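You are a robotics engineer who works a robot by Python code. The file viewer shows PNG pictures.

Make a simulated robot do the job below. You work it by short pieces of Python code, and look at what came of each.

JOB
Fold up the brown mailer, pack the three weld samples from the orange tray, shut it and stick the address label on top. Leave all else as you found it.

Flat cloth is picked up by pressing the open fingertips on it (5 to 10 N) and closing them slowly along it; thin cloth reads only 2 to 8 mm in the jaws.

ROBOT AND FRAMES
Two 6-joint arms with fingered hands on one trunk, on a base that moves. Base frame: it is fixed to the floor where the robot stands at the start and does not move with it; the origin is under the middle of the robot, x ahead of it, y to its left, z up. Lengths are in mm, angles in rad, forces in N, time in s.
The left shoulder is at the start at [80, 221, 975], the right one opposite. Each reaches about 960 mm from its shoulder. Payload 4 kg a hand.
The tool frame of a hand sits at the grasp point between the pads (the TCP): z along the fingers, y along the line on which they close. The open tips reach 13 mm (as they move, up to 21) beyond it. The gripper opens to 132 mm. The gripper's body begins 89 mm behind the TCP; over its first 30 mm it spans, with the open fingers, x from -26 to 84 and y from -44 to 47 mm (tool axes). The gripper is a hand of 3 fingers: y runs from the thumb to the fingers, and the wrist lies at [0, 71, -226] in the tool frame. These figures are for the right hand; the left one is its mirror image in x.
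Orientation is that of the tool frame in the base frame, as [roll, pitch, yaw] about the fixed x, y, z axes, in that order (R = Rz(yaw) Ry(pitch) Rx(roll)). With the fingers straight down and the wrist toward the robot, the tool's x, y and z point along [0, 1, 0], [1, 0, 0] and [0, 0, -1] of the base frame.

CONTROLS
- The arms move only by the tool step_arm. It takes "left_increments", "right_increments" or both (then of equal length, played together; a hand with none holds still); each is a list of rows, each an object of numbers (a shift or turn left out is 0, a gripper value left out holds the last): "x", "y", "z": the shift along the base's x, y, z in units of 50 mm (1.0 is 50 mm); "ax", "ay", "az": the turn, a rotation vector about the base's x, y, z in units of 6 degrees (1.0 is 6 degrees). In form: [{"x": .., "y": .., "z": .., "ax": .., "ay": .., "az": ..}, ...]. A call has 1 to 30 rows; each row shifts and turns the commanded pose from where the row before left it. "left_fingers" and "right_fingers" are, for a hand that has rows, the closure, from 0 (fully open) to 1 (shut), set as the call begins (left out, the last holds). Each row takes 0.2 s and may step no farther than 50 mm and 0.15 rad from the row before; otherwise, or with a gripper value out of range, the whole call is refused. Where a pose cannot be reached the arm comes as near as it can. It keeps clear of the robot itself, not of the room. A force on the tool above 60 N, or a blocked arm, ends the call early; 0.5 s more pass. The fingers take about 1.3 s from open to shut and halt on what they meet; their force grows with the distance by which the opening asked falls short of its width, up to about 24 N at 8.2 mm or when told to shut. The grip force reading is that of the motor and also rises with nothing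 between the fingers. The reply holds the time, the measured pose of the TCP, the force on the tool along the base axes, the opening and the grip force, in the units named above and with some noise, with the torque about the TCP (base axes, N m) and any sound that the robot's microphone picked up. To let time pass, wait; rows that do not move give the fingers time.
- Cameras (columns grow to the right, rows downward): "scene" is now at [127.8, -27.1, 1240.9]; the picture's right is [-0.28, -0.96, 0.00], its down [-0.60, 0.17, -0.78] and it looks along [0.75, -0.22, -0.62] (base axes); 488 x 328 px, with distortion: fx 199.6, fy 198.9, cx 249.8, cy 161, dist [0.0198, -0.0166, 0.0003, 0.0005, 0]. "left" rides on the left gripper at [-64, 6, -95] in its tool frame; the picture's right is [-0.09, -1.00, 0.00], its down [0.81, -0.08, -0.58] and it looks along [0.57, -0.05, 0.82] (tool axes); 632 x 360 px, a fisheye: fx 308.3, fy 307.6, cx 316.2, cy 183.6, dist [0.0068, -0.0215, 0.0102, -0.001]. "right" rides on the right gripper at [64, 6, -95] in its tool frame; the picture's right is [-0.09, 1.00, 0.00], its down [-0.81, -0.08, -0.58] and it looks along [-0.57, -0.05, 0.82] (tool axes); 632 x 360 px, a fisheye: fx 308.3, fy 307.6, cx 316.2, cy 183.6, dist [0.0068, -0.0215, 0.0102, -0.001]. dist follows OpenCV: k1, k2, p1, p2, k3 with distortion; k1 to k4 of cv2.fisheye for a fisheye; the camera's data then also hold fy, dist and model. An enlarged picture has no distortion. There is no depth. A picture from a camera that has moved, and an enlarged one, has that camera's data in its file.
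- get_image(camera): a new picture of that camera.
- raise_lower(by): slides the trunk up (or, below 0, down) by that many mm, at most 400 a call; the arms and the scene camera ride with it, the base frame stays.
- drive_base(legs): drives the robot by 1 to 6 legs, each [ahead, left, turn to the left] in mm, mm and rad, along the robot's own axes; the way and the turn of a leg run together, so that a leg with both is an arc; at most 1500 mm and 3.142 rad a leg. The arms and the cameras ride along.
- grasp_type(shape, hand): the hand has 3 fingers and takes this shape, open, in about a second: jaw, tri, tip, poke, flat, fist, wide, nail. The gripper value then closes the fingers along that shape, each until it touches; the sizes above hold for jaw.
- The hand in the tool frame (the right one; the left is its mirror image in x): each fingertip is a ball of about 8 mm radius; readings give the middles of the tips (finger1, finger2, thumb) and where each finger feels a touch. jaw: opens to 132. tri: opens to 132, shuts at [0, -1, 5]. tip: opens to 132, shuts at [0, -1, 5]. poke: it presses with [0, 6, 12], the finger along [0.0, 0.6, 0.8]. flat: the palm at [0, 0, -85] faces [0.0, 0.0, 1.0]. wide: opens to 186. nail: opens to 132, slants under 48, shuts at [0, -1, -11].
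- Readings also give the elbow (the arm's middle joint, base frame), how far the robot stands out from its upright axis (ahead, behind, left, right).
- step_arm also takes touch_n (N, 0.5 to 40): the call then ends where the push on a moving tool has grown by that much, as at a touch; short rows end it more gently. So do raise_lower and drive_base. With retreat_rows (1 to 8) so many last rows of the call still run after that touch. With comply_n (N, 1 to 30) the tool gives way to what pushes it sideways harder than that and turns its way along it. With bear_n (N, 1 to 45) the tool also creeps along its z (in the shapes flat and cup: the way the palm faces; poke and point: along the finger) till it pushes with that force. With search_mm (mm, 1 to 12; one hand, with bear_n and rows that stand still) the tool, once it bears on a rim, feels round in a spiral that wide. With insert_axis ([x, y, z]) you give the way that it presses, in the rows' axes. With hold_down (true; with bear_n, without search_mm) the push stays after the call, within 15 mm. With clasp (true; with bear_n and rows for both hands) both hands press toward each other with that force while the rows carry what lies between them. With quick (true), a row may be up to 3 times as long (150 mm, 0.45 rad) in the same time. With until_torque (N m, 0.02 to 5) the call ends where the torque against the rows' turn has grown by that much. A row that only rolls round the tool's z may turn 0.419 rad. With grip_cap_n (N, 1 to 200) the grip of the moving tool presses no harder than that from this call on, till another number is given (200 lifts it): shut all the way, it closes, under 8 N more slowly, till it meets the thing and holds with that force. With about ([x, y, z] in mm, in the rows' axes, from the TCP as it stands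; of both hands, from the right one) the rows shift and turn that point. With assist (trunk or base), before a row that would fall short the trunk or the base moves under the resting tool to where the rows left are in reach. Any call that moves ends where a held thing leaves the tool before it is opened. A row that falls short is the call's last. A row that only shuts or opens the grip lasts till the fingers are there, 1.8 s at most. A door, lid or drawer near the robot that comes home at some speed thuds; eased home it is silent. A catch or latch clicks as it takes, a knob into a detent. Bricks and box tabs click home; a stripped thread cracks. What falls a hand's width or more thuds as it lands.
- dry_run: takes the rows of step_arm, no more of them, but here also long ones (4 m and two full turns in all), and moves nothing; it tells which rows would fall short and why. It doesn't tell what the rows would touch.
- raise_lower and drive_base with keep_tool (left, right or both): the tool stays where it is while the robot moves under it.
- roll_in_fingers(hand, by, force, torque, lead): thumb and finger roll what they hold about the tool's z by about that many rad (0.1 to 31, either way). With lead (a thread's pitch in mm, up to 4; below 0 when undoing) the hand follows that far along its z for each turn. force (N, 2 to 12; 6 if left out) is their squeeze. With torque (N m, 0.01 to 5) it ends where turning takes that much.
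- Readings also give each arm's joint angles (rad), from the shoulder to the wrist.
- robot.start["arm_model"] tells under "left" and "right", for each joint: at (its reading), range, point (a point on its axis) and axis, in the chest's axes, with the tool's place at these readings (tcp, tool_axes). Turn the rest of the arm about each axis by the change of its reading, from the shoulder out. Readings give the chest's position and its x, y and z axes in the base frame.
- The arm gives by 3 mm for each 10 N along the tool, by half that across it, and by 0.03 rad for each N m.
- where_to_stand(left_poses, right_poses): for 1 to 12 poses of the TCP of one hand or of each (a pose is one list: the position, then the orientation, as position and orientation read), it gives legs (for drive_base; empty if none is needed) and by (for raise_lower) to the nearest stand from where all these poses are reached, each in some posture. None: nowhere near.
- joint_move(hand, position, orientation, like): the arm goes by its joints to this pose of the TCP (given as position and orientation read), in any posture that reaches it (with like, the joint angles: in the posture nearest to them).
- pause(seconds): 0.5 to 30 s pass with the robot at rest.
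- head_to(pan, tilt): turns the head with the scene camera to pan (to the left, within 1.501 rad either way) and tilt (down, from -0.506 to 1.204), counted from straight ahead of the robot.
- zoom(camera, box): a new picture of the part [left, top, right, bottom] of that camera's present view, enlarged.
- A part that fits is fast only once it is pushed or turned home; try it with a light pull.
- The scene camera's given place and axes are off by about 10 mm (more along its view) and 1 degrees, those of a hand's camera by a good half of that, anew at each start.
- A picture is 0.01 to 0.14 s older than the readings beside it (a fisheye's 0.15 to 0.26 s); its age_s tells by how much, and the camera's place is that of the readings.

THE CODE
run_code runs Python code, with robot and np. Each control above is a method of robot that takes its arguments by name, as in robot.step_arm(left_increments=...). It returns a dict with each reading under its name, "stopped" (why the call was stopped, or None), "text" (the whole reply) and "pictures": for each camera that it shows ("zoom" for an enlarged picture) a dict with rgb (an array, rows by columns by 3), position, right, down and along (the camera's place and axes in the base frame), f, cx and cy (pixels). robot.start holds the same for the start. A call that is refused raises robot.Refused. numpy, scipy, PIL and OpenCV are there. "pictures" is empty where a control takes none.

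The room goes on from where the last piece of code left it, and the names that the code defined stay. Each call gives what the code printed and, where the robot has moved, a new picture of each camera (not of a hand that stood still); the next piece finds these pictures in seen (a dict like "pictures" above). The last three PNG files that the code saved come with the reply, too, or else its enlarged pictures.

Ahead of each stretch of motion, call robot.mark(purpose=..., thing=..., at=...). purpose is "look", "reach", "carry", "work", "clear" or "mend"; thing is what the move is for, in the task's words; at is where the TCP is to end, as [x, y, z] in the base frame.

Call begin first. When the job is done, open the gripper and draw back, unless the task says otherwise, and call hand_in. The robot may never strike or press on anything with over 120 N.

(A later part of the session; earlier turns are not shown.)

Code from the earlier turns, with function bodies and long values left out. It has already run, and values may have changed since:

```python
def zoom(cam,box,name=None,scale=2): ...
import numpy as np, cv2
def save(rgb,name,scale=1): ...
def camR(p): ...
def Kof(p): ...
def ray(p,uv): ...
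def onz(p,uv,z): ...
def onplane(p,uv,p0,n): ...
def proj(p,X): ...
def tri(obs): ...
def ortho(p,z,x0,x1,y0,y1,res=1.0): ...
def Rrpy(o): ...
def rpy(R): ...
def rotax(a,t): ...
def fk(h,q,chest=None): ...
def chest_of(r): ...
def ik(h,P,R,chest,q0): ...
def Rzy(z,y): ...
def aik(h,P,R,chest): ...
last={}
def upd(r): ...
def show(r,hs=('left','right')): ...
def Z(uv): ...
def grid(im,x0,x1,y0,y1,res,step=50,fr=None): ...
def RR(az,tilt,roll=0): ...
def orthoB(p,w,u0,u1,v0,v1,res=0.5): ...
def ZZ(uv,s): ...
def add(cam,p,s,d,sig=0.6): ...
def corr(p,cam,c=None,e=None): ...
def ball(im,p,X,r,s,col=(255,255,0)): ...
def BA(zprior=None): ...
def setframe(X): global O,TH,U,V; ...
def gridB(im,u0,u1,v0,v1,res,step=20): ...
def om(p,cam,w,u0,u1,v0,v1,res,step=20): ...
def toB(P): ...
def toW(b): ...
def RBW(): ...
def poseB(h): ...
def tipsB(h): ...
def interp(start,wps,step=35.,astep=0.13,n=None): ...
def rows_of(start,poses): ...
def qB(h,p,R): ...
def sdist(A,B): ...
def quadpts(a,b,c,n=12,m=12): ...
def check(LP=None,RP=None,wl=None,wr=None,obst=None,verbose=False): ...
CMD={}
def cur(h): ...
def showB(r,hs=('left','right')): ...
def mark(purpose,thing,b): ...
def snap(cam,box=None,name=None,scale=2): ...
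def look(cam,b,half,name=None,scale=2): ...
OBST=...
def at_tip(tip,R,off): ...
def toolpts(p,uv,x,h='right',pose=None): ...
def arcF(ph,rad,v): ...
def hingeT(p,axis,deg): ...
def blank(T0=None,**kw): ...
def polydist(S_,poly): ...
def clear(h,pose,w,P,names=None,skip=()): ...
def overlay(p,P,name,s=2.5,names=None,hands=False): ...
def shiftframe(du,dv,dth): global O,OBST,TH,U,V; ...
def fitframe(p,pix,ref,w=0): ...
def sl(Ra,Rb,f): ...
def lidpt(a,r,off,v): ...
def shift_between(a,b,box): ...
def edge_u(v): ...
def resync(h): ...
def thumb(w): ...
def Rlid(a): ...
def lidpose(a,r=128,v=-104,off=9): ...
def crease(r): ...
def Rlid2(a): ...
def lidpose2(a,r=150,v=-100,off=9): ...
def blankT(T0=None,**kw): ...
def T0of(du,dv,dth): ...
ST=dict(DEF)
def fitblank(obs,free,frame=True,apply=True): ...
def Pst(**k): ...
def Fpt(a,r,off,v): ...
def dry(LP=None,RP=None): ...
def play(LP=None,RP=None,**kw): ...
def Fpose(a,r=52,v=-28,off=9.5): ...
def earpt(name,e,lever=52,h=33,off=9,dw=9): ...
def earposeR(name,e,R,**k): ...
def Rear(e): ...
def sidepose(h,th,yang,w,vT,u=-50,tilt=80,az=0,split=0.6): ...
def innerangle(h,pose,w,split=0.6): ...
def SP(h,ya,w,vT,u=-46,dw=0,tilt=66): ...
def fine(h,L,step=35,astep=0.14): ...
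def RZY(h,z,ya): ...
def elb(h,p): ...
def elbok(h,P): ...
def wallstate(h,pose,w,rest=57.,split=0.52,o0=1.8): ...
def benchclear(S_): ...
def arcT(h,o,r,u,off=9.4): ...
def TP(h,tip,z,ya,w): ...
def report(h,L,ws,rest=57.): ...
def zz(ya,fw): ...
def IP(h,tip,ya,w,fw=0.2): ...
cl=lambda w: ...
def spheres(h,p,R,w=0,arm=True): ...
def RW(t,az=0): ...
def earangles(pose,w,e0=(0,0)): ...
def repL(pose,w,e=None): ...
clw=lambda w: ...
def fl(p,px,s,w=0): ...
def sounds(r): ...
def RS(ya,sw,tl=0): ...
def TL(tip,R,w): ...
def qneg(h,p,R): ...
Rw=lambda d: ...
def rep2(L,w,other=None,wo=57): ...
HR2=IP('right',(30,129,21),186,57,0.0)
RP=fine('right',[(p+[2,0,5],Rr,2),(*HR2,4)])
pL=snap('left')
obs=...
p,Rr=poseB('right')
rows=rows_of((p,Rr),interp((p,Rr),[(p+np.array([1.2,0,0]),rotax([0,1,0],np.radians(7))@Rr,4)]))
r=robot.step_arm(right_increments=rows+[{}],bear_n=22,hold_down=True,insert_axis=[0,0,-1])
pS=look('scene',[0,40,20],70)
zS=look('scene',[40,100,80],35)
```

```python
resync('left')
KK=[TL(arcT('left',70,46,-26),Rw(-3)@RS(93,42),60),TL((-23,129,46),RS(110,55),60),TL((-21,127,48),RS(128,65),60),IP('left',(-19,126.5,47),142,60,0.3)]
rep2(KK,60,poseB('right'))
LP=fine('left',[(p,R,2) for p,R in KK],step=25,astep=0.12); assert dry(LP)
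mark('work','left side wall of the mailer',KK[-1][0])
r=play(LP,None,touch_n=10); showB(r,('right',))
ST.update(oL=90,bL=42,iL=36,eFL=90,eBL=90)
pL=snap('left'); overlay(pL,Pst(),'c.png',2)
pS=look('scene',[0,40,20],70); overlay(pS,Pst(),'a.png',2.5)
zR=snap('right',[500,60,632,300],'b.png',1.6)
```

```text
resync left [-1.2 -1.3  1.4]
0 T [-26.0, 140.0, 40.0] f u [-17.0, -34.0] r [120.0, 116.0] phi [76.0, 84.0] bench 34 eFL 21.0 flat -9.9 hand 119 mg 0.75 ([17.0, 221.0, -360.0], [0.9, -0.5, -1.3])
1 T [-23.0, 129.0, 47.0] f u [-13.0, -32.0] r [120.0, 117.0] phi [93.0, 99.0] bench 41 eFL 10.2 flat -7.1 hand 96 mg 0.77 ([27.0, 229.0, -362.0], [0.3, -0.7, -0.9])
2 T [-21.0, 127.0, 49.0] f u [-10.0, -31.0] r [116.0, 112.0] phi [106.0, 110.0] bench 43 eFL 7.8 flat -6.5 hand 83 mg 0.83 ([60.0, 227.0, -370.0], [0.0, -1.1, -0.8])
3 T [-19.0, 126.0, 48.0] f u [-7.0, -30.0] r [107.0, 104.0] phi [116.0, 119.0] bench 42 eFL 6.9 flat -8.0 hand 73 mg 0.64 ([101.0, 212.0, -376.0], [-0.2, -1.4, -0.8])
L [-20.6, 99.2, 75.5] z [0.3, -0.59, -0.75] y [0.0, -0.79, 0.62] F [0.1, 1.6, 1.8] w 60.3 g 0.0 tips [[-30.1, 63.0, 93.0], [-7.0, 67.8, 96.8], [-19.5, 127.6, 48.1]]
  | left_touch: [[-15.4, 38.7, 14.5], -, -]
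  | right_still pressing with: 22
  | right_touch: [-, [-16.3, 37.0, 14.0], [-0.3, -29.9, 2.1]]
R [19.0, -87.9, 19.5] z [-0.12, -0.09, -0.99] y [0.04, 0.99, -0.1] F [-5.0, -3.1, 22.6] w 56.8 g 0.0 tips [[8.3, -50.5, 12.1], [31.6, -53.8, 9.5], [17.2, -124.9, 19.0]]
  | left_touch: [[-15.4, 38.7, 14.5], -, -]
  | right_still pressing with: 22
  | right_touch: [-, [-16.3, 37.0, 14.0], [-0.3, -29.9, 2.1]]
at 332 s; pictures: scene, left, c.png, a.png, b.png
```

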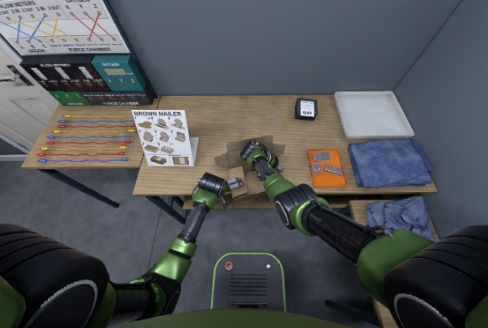

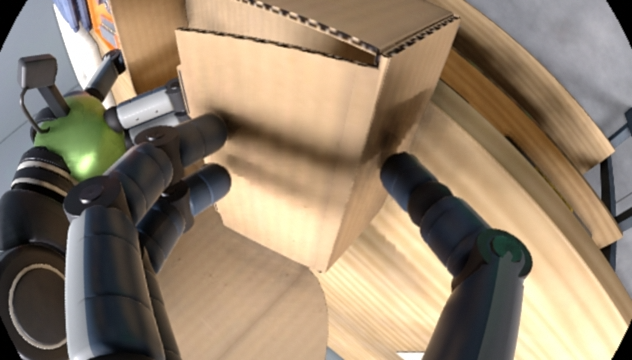

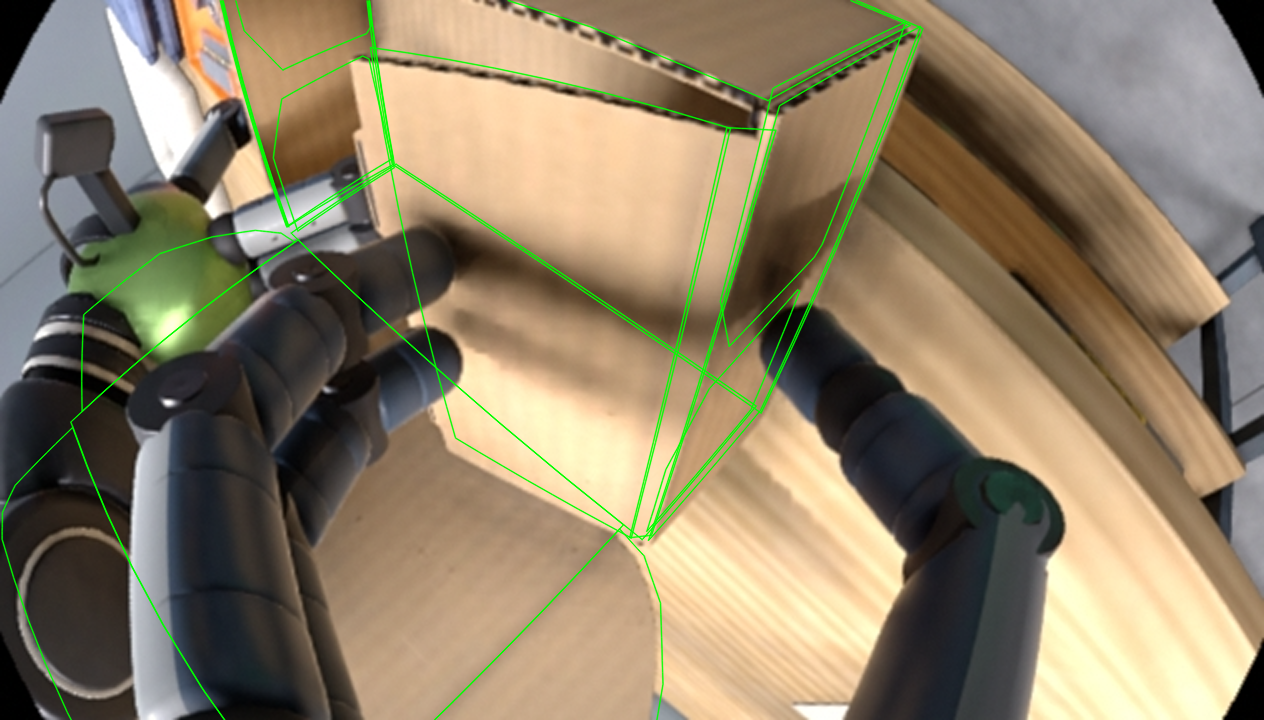

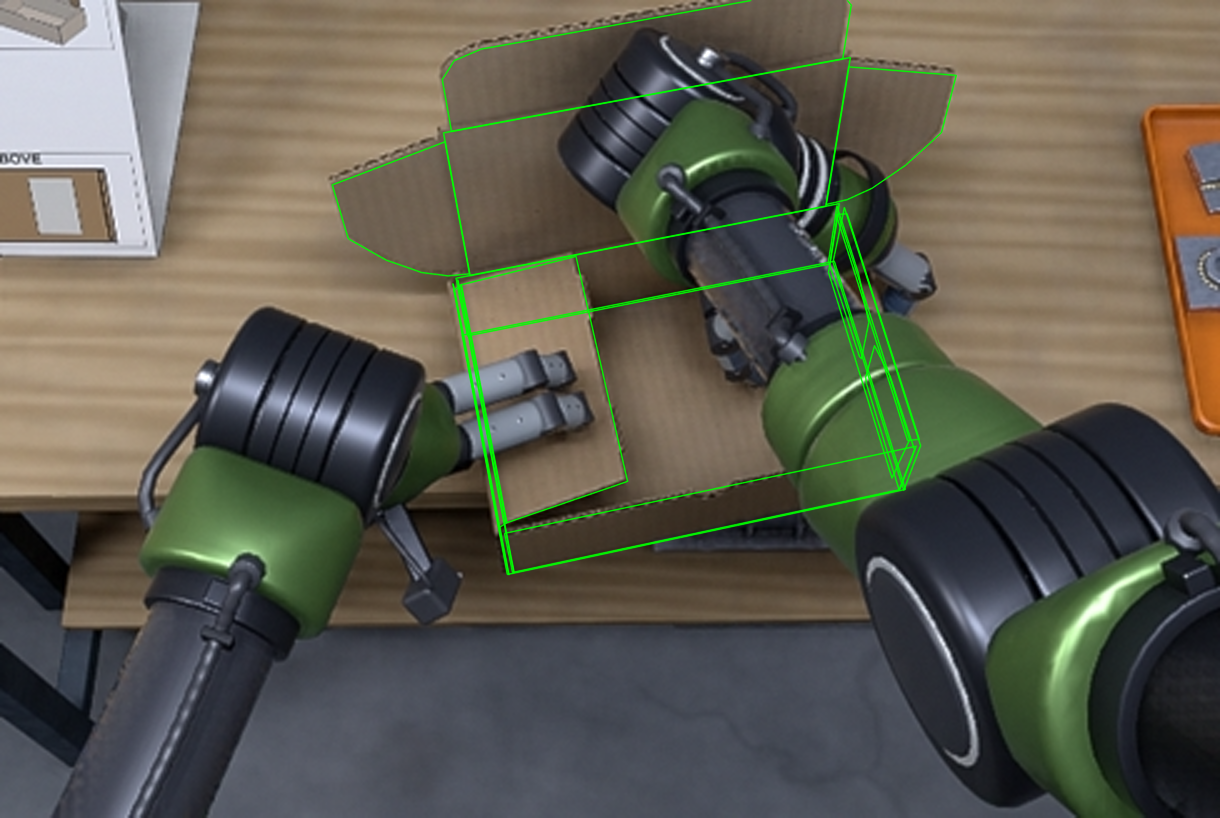

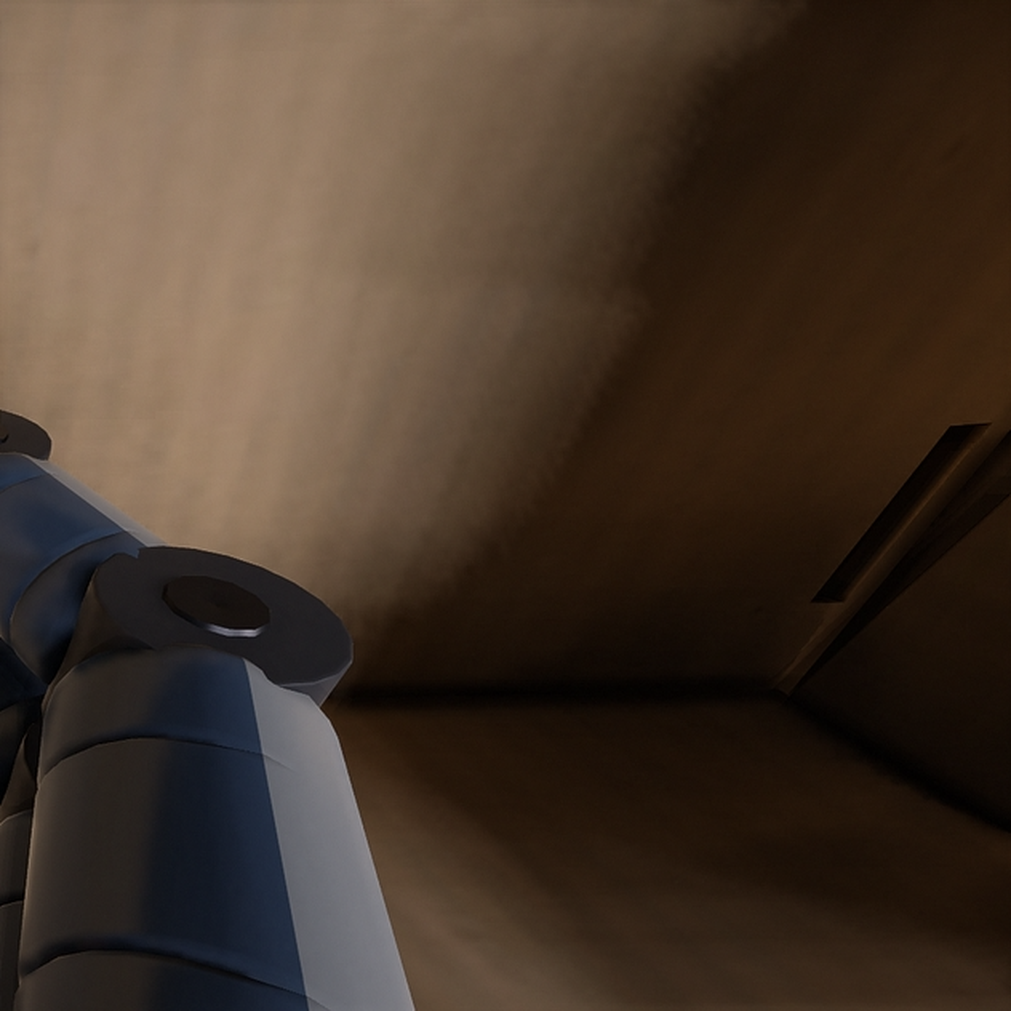

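```python
T1=IP('left',(-18,126,44),160,60,0.27)
rep2([T1,IP('left',(-18,126,37),170,40,0.25)],60,poseB('right'))
r=play(fine('left',[(*T1,4)]),None,touch_n=9); showB(r,('right',))
ST.update(bL=55,iL=47)
pL=snap('left'); overlay(pL,Pst(),'c.png',2)
zL=snap('left',[330,10,440,110],'a.png',1.6)
zR=snap('right',[560,120,632,330],'b.png',1.6)
```

```text
0 T [-18.0, 125.0, 45.0] f u [-6.0, -29.0] r [94.0, 91.0] phi [129.0, 133.0] bench 38 eFL 6.0 flat -8.7 hand 11 mg 0.39 ([142.0, 184.0, -376.0], [-0.4, -1.6, -0.7])
1 T [-18.0, 135.0, 36.0] f u [-6.0, -29.0] r [74.0, 71.0] phi [136.0, 140.0] bench 29 eFL 15.7 flat -7.4 hand -21 mg 0.30 ([162.0, 164.0, -373.0], [-0.5, -1.7, -0.7])
L [-19.4, 91.9, 61.3] z [0.27, -0.33, -0.9] y [-0.0, -0.94, 0.34] F [0.3, 1.3, 2.0] w 59.9 g 0.0 tips [[-29.5, 53.1, 66.5], [-6.2, 55.2, 71.4], [-18.2, 127.4, 44.1]]
  | left_touch: [[-15.2, 38.9, 15.0], -, -]
  | right_still pressing with: 22
  | right_touch: [-, [-15.8, 37.2, 13.6], [-0.1, -30.3, 3.2]]
R [19.1, -88.2, 19.4] z [-0.12, -0.09, -0.99] y [0.04, 0.99, -0.1] F [-5.7, -2.6, 22.8] w 57.1 g 0.0 tips [[8.4, -50.7, 12.0], [31.6, -52.1, 9.4], [17.3, -125.2, 18.9]]
  | left_touch: [[-15.2, 38.9, 15.0], -, -]
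  | right_still pressing with: 22
  | right_touch: [-, [-15.8, 37.2, 13.6], [-0.1, -30.3, 3.2]]
at 333 s; pictures: scene, left, c.png, a.png, b.png
```

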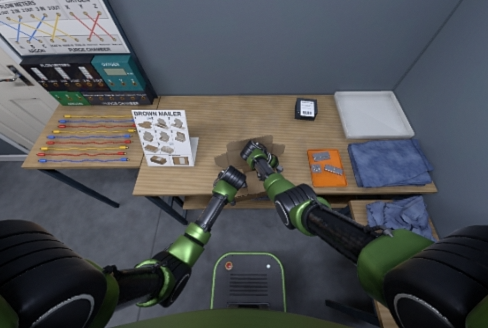

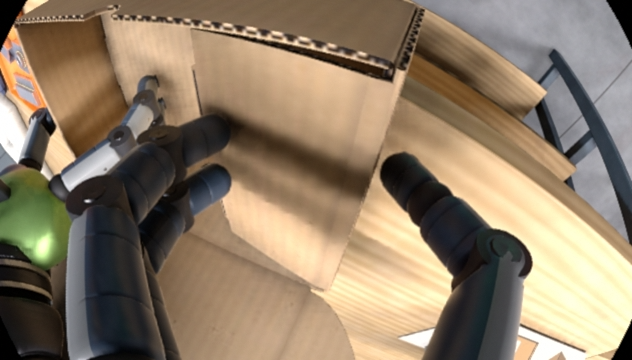

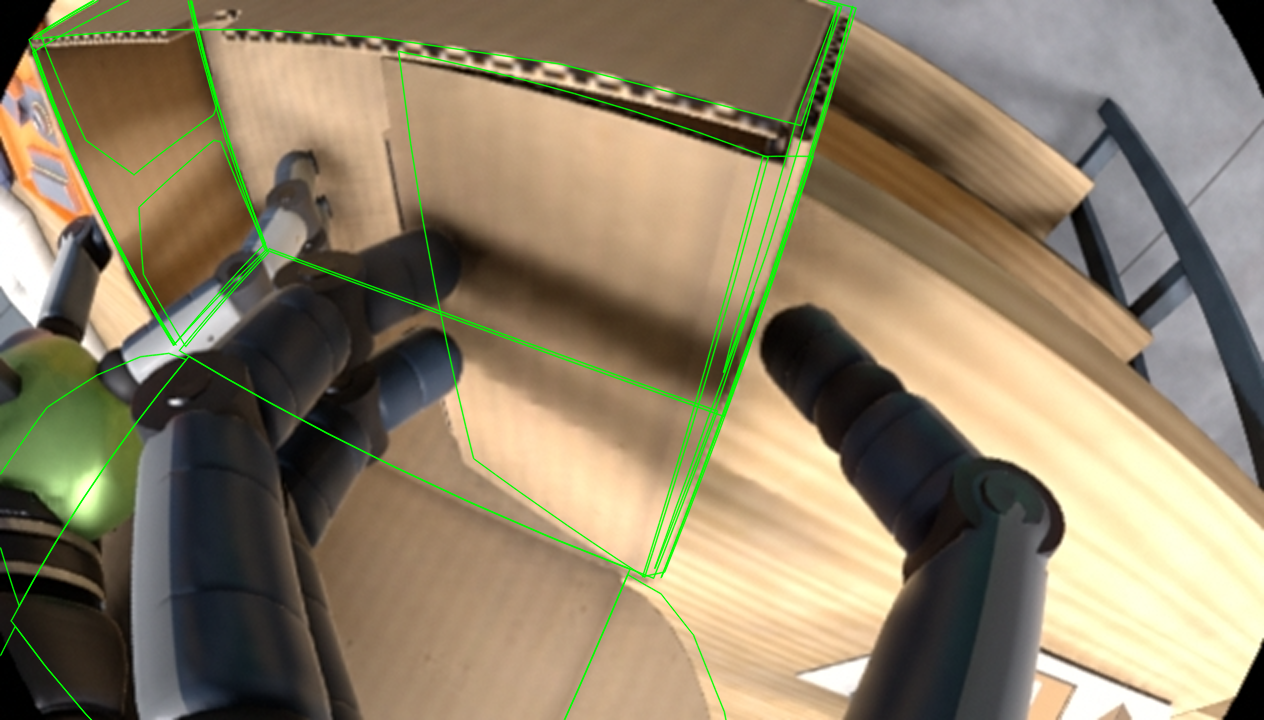

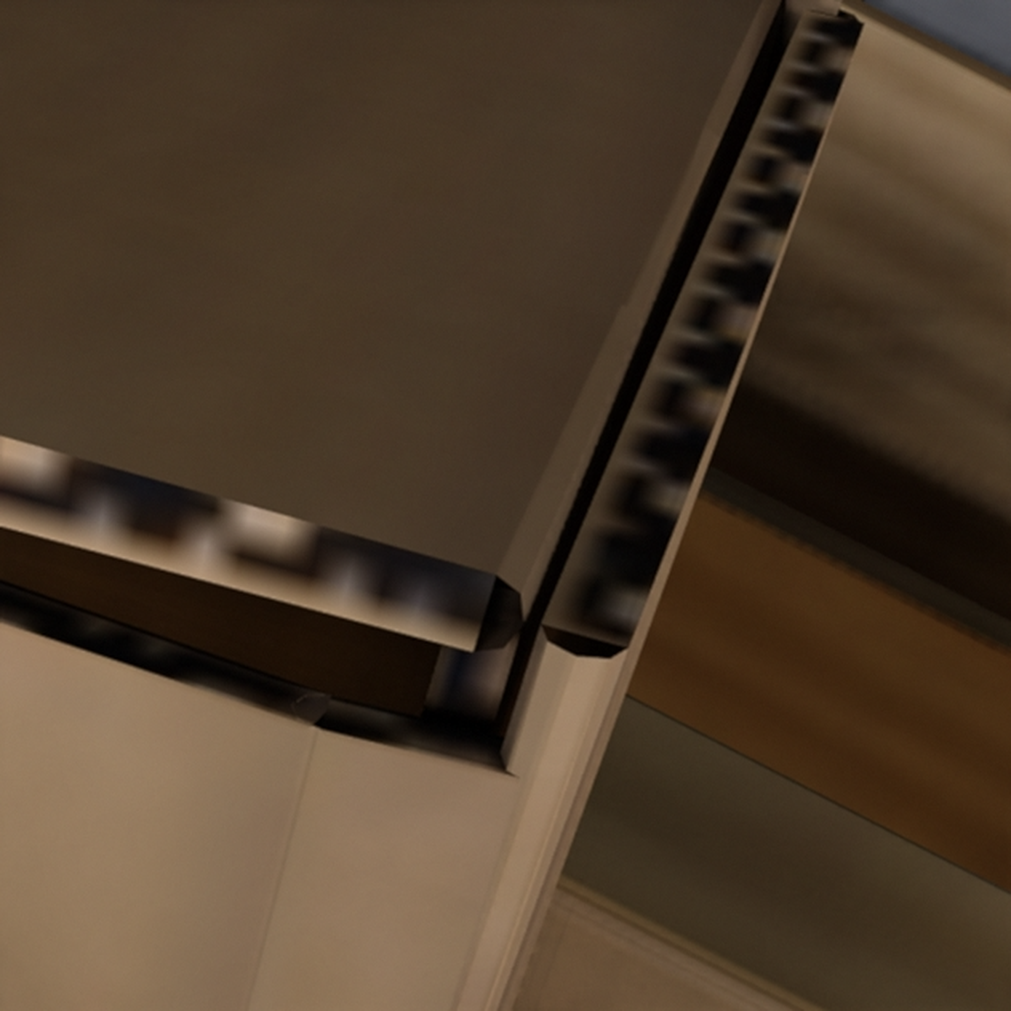

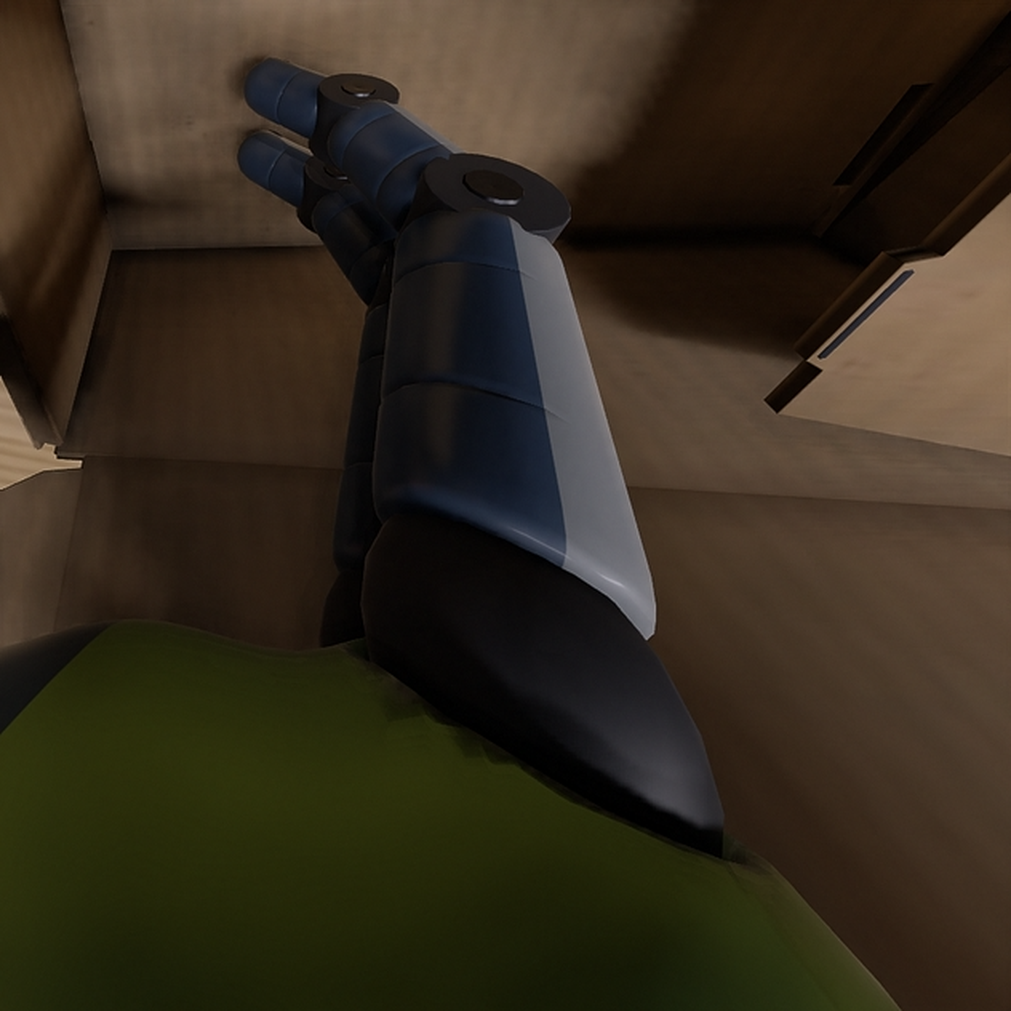

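```python
p,Rr=poseB('right'); CMD['right']=(p+[1,0.5,-10.5],Rr)
HB=[(p+[-1,-0.5,5],Rr,2),(*IP('right',(8,127.5,36),165,57,0.12),),(*IP('right',(-5,127.5,42),140,57,0.28),),(*IP('right',(-12,126,42),118,57,0.38),)]
RP=fine('right',HB,astep=0.13); assert dry(None,RP)
for q_ in RP[::2]: print(clear('right',q_,57,Pst(lid=14),['B','F','oR','iR','bR','dR','base']),round(sdist(spheres('right',*q_,57),OBST)),round(sdist(spheres('right',*q_,57),spheres('left',*poseB('left'),60))))
K2=[(IP('left',(-17,125,36),171,40,0.22),40),(IP('left',(-16,125,30),186,30,0.16),30),(IP('left',(-16,125.5,28),200,27,0.1),27)]
for k,w in K2: rep2([k],w,RP[-1])
print(dry(interp(cur('left'),[k for k,_ in K2]),RP))
```

```text
{'B': 27.5, 'F': 50.2, 'oR': 1.8, 'iR': 7.0, 'bR': 3.7, 'dR': 1.3, 'base': -0.6} 170 14
{'B': 36.1, 'F': 56.2, 'oR': 3.7, 'iR': 8.9, 'bR': 7.6, 'dR': 1.5, 'base': 17.4} 167 29
{'B': 45.5, 'F': 56.0, 'oR': 4.5, 'iR': 9.6, 'bR': 12.2, 'dR': 13.4, 'base': 27.8} 159 51
{'B': 52.7, 'F': 56.0, 'oR': 5.1, 'iR': 10.3, 'bR': 15.1, 'dR': 37.0, 'base': 32.2} 149 87
{'B': 61.5, 'F': 54.5, 'oR': 5.3, 'iR': 10.5, 'bR': 17.3, 'dR': 56.0, 'base': 35.3} 138 105
{'B': 70.6, 'F': 54.1, 'oR': 5.0, 'iR': 10.2, 'bR': 17.9, 'dR': 61.4, 'base': 36.7} 126 113
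{'B': 77.5, 'F': 55.5, 'oR': 4.5, 'iR': 9.7, 'bR': 18.3, 'dR': 61.8, 'base': 36.5} 104 122
0 T [-17.0, 124.0, 37.0] f u [-5.0, -28.0] r [65.0, 62.0] phi [134.0, 138.0] bench 30 eFL 4.6 flat -6.6 hand 131 mg 0.28 ([169.0, 158.0, -372.0], [-0.5, -1.7, -0.7])
0 T [-16.0, 123.0, 31.0] f u [-4.0, -28.0] r [45.0, 43.0] phi [143.0, 147.0] bench 16 eFL 4.2 flat -7.4 hand 94 mg 0.14 ([207.0, 111.0, -357.0], [-0.6, -1.9, -0.7])
0 T [-16.0, 124.0, 28.0] f u [-4.0, -28.0] r [34.0, 32.0] phi [155.0, 158.0] bench 5 eFL 2.3 flat -9.5 hand 36 mg 0.09 ([253.0, 48.0, -321.0], [-0.7, -1.9, -0.6])
DRY: left hand would fall short: row 3 (row 3: the arm would meet the other arm; short by 3.0 mm and 0.07 rad; no clear posture reaches the last pose from here; it does with the base 71.0 mm ahead and -71.0 to the left; it does with the tool turned by [-0.192, -0.454, -0.157] rad about the base axes; with assist the robot looks for a place from which the rows are in reach)
False
at 333 s; pictures: scene
```

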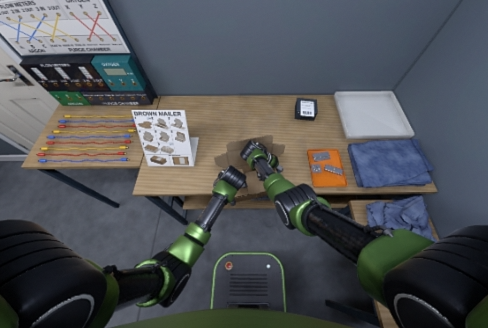

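```python
mark('clear','make room and back up the right wall',RP[-1][0])
r=play(None,RP); showB(r,('left',))
ST.update(lid=14)
print(dry(interp(cur('left'),[k for k,_ in K2])))
pL=snap('left'); overlay(pL,Pst(),'c.png',2)
pS=look('scene',[0,0,20],70); overlay(pS,Pst(),'a.png',2.5)
pR=snap('right'); overlay(pR,Pst(),'b.png',2)
```

```text
R [-17.6, -113.8, 78.8] z [0.38, 0.81, -0.45] y [0.01, 0.49, 0.87] F [0.6, -0.3, -0.8] w 57.4 g 0.1 tips [[-26.0, -87.4, 107.2], [-4.4, -95.4, 111.2], [-17.0, -129.4, 43.2]]
  | left_touch: [[-16.1, 38.9, 14.2], -, [-1.1, -31.8, 7.0]]
L [-17.5, 91.2, 60.2] z [0.27, -0.33, -0.9] y [0.0, -0.94, 0.34] F [-1.3, -0.1, 1.7] w 60.4 g 0.0 tips [[-27.5, 52.5, 65.4], [-4.2, 54.6, 70.3], [-16.4, 126.8, 43.0]]
  | left_touch: [[-16.1, 38.9, 14.2], -, [-1.1, -31.8, 7.0]]
True
at 337 s; pictures: scene, right, c.png, a.png, b.png
```

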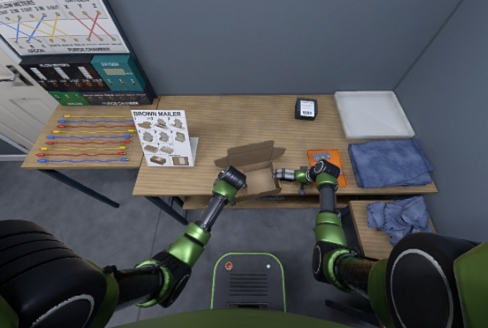

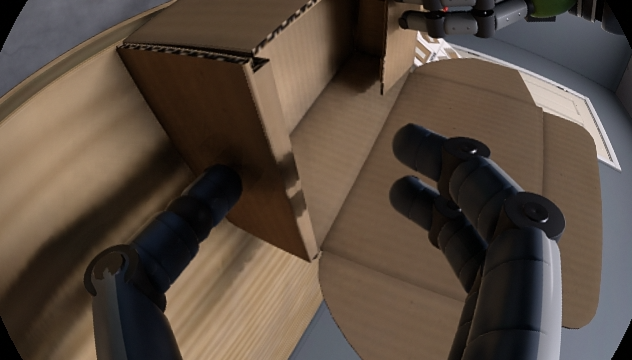

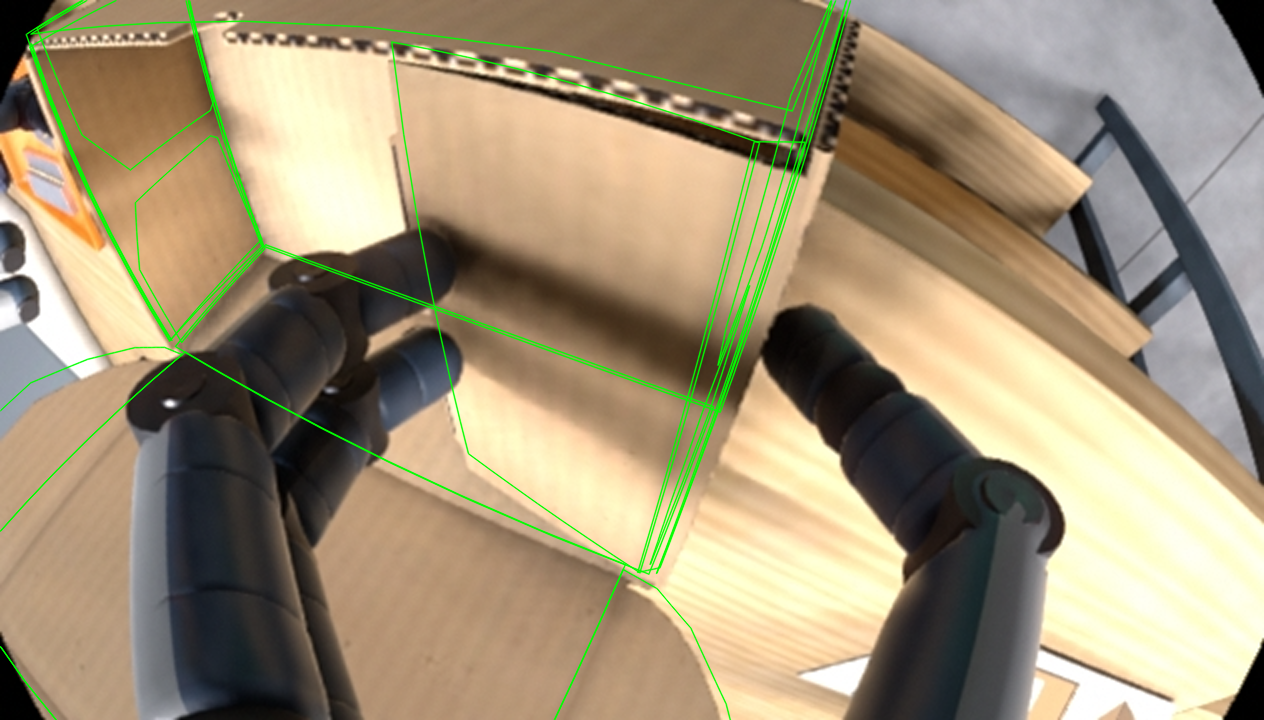

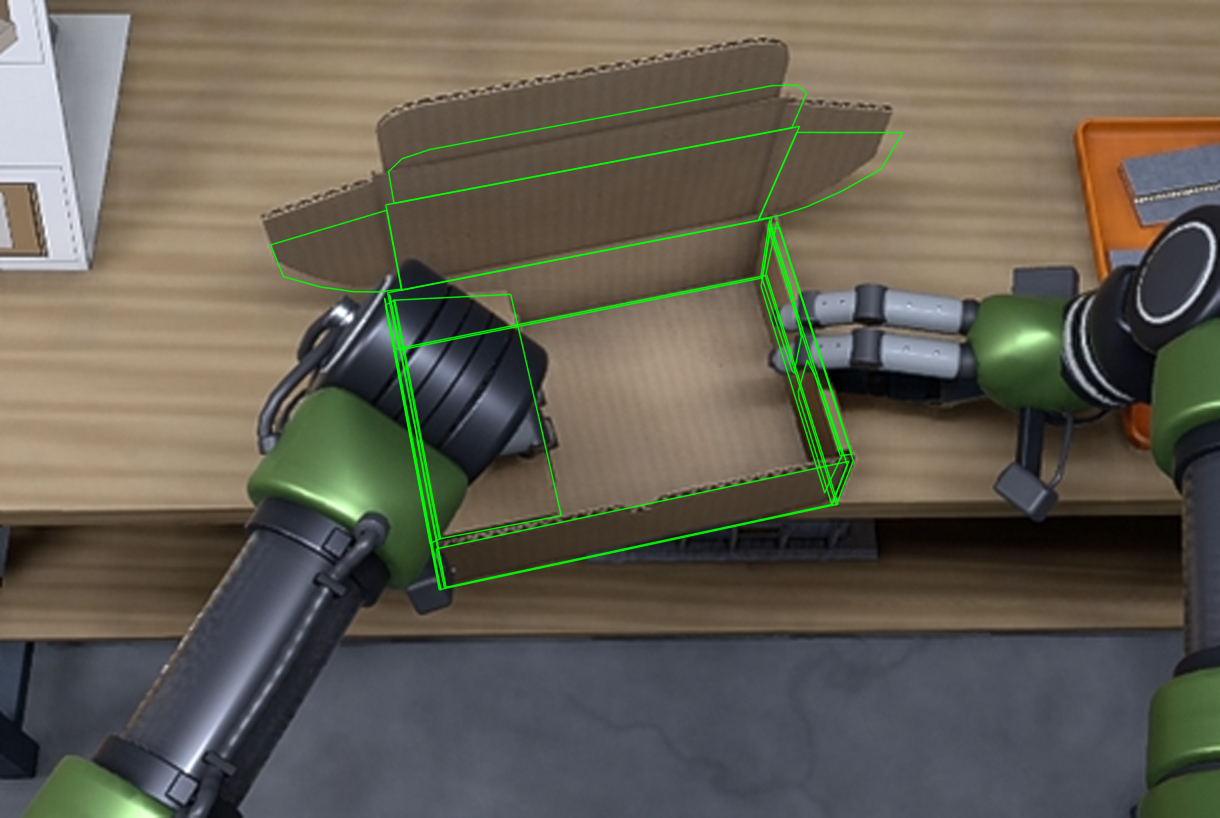

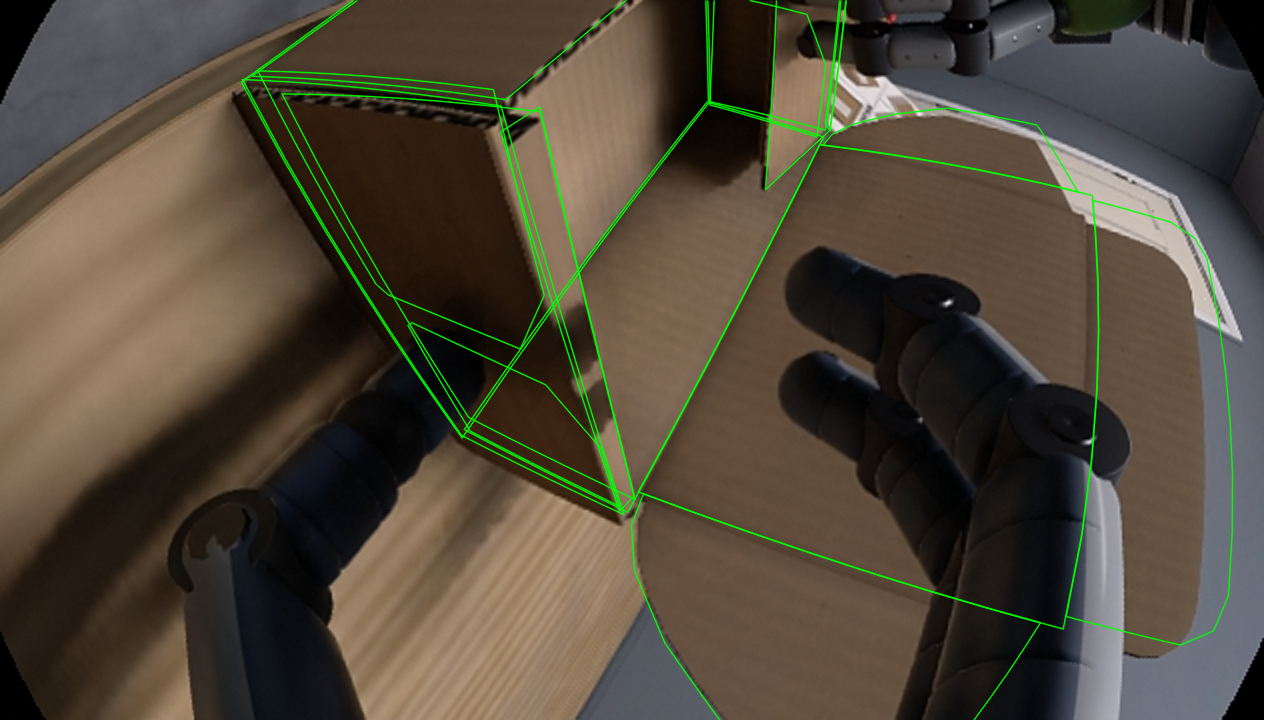

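```python
ST.update(lid=8); resync('left')
mark('work','left inner wall of the mailer',K2[-1][0][0])
r=play(fine('left',[(*K2[0][0],4)]),None,lf=cl(42),grip_cap_n=200)
if abs(r['left_contact_force'][2])<12:
    r=play(fine('left',[(*K2[1][0],3),(*K2[2][0],4)]),None,lf=cl(30)); print(r['left_fingertips'])
showB(r,('right',))
ST.update(bL=80,iL=78)
pL=snap('left'); overlay(pL,Pst(),'c.png',2)
zR=snap('right',[300,0,440,60],'b.png',1.6)
```

```text
L [-14.3, 97.2, 45.0] z [0.22, -0.16, -0.96] y [0.0, -0.99, 0.16] F [-0.6, -1.6, 2.9] w 50.1 g 4.8 tips [[-24.6, 60.1, 43.2], [-1.6, 66.9, 49.1], [-13.8, 129.4, 37.4]]
  | left_touch: [[-14.6, 32.9, 12.4], [6.7, 29.2, 12.6], -]
L [-14.8, 101.2, 24.8] z [0.1, 0.33, -0.94] y [0.01, -0.94, -0.33] F [0.7, 0.1, 5.7] w 32.6 g 10.1 tips [[-26.4, 81.8, 12.9], [-2.4, 83.0, 15.8], [-13.7, 123.8, 30.2]]
  | left_touch: [[-13.8, 19.0, 10.8], [7.2, 18.0, 12.9], [0.2, -17.3, 1.0]]
[[-12.1, 22.2, 3.6], [12.0, 20.2, 3.6], [1.0, -23.1, 2.6]]
R [-17.7, -113.4, 77.9] z [0.38, 0.81, -0.45] y [0.01, 0.49, 0.87] F [-0.9, 0.5, 0.7] w 57.4 g 0.0 tips [[-26.1, -87.1, 106.3], [-4.4, -95.1, 110.3], [-17.1, -129.1, 42.3]]
  | left_touch: [[-13.8, 19.0, 10.8], [7.2, 18.0, 12.9], [0.2, -17.3, 1.0]]
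at 341 s; pictures: scene, left, c.png, b.png
```

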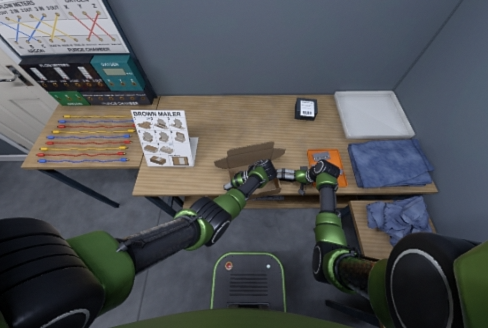

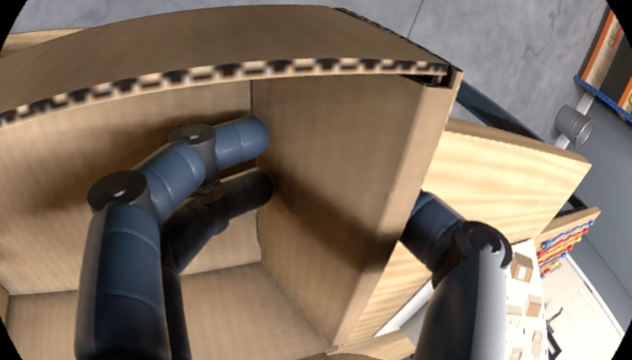

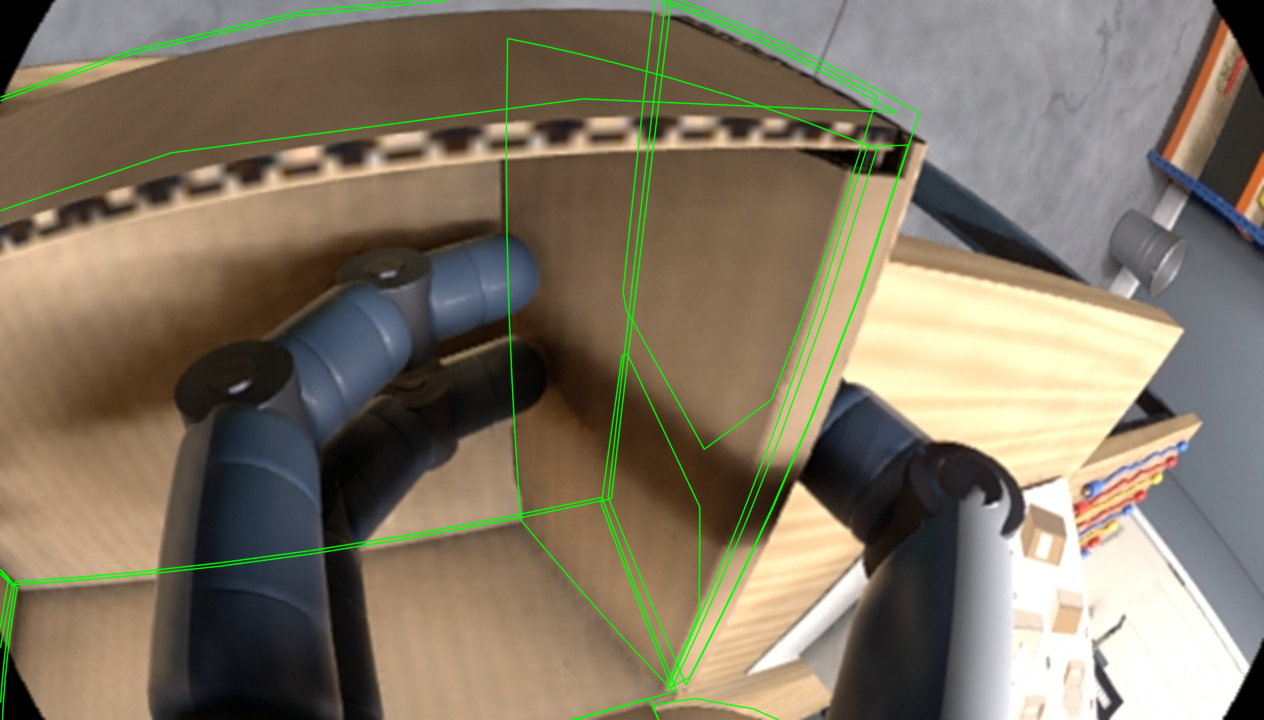

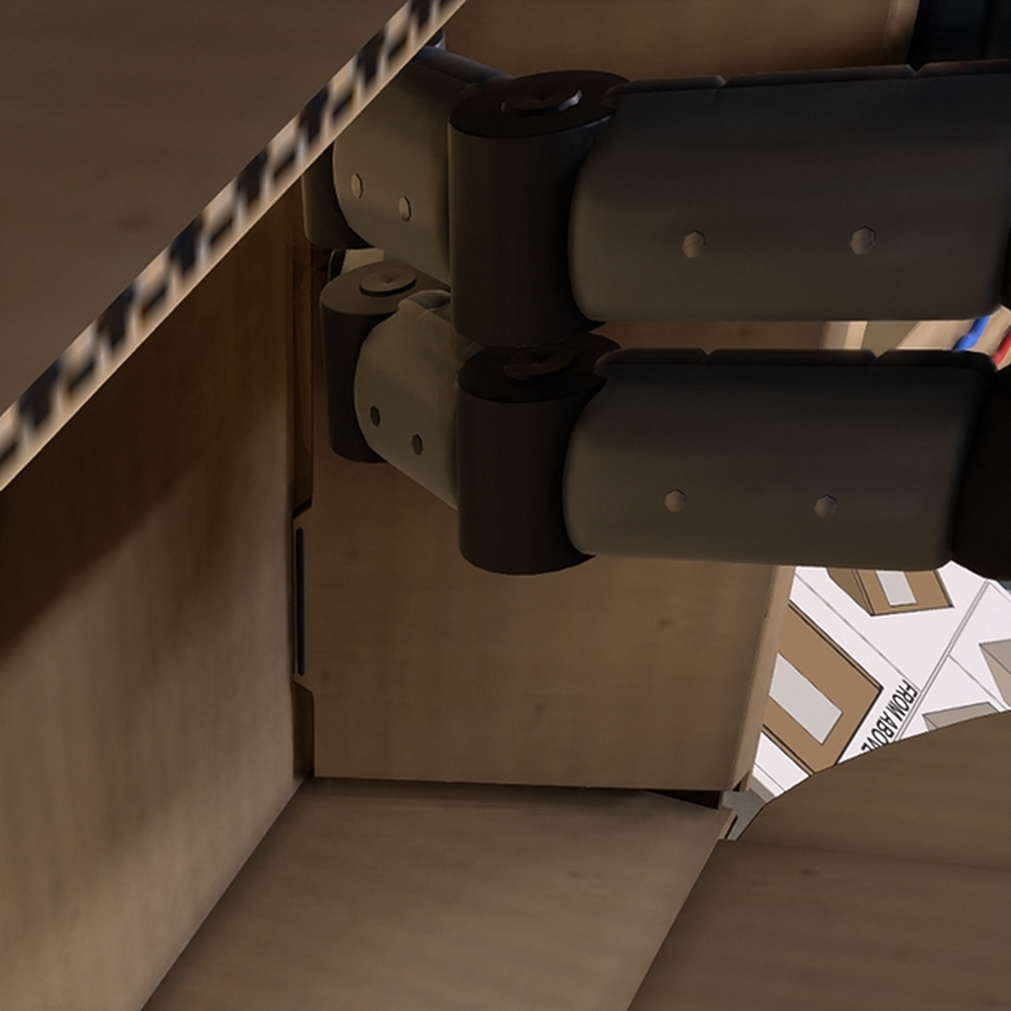

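```python
pc,Rc=cur('left')
Td=(pc+np.array([0,8,-1.5]),Rc); assert dry([Td])
r=play(fine('left',[(*Td,5)]),None,lf=1.0,still=4); print(r['left_fingertips'])
pL=snap('left'); save(pL['rgb'],'c.png',2)
zR=snap('right',[300,0,440,60],'b.png',1.6)
```

```text
L [-13.8, 109.9, 22.9] z [0.1, 0.34, -0.94] y [0.0, -0.94, -0.34] F [-1.6, 0.2, 5.3] w 16.0 g 24.0 tips [[-25.6, 100.1, 14.8], [-0.9, 100.0, 17.9], [-13.3, 120.1, 25.9]]
  | left_mean force: [-0.65, -0.31, 3.5]
  | left_touch: [[-12.3, 6.8, 4.7], [10.2, 6.6, 5.4], [-0.6, -5.8, -1.5]]
  | right_mean force: [0.01, -0.3, 0.15]
[[-12.2, 11.9, 3.1], [12.7, 11.0, 2.7], [0.5, -10.6, 0.7]]
at 343 s; pictures: scene, left, c.png, b.png
```

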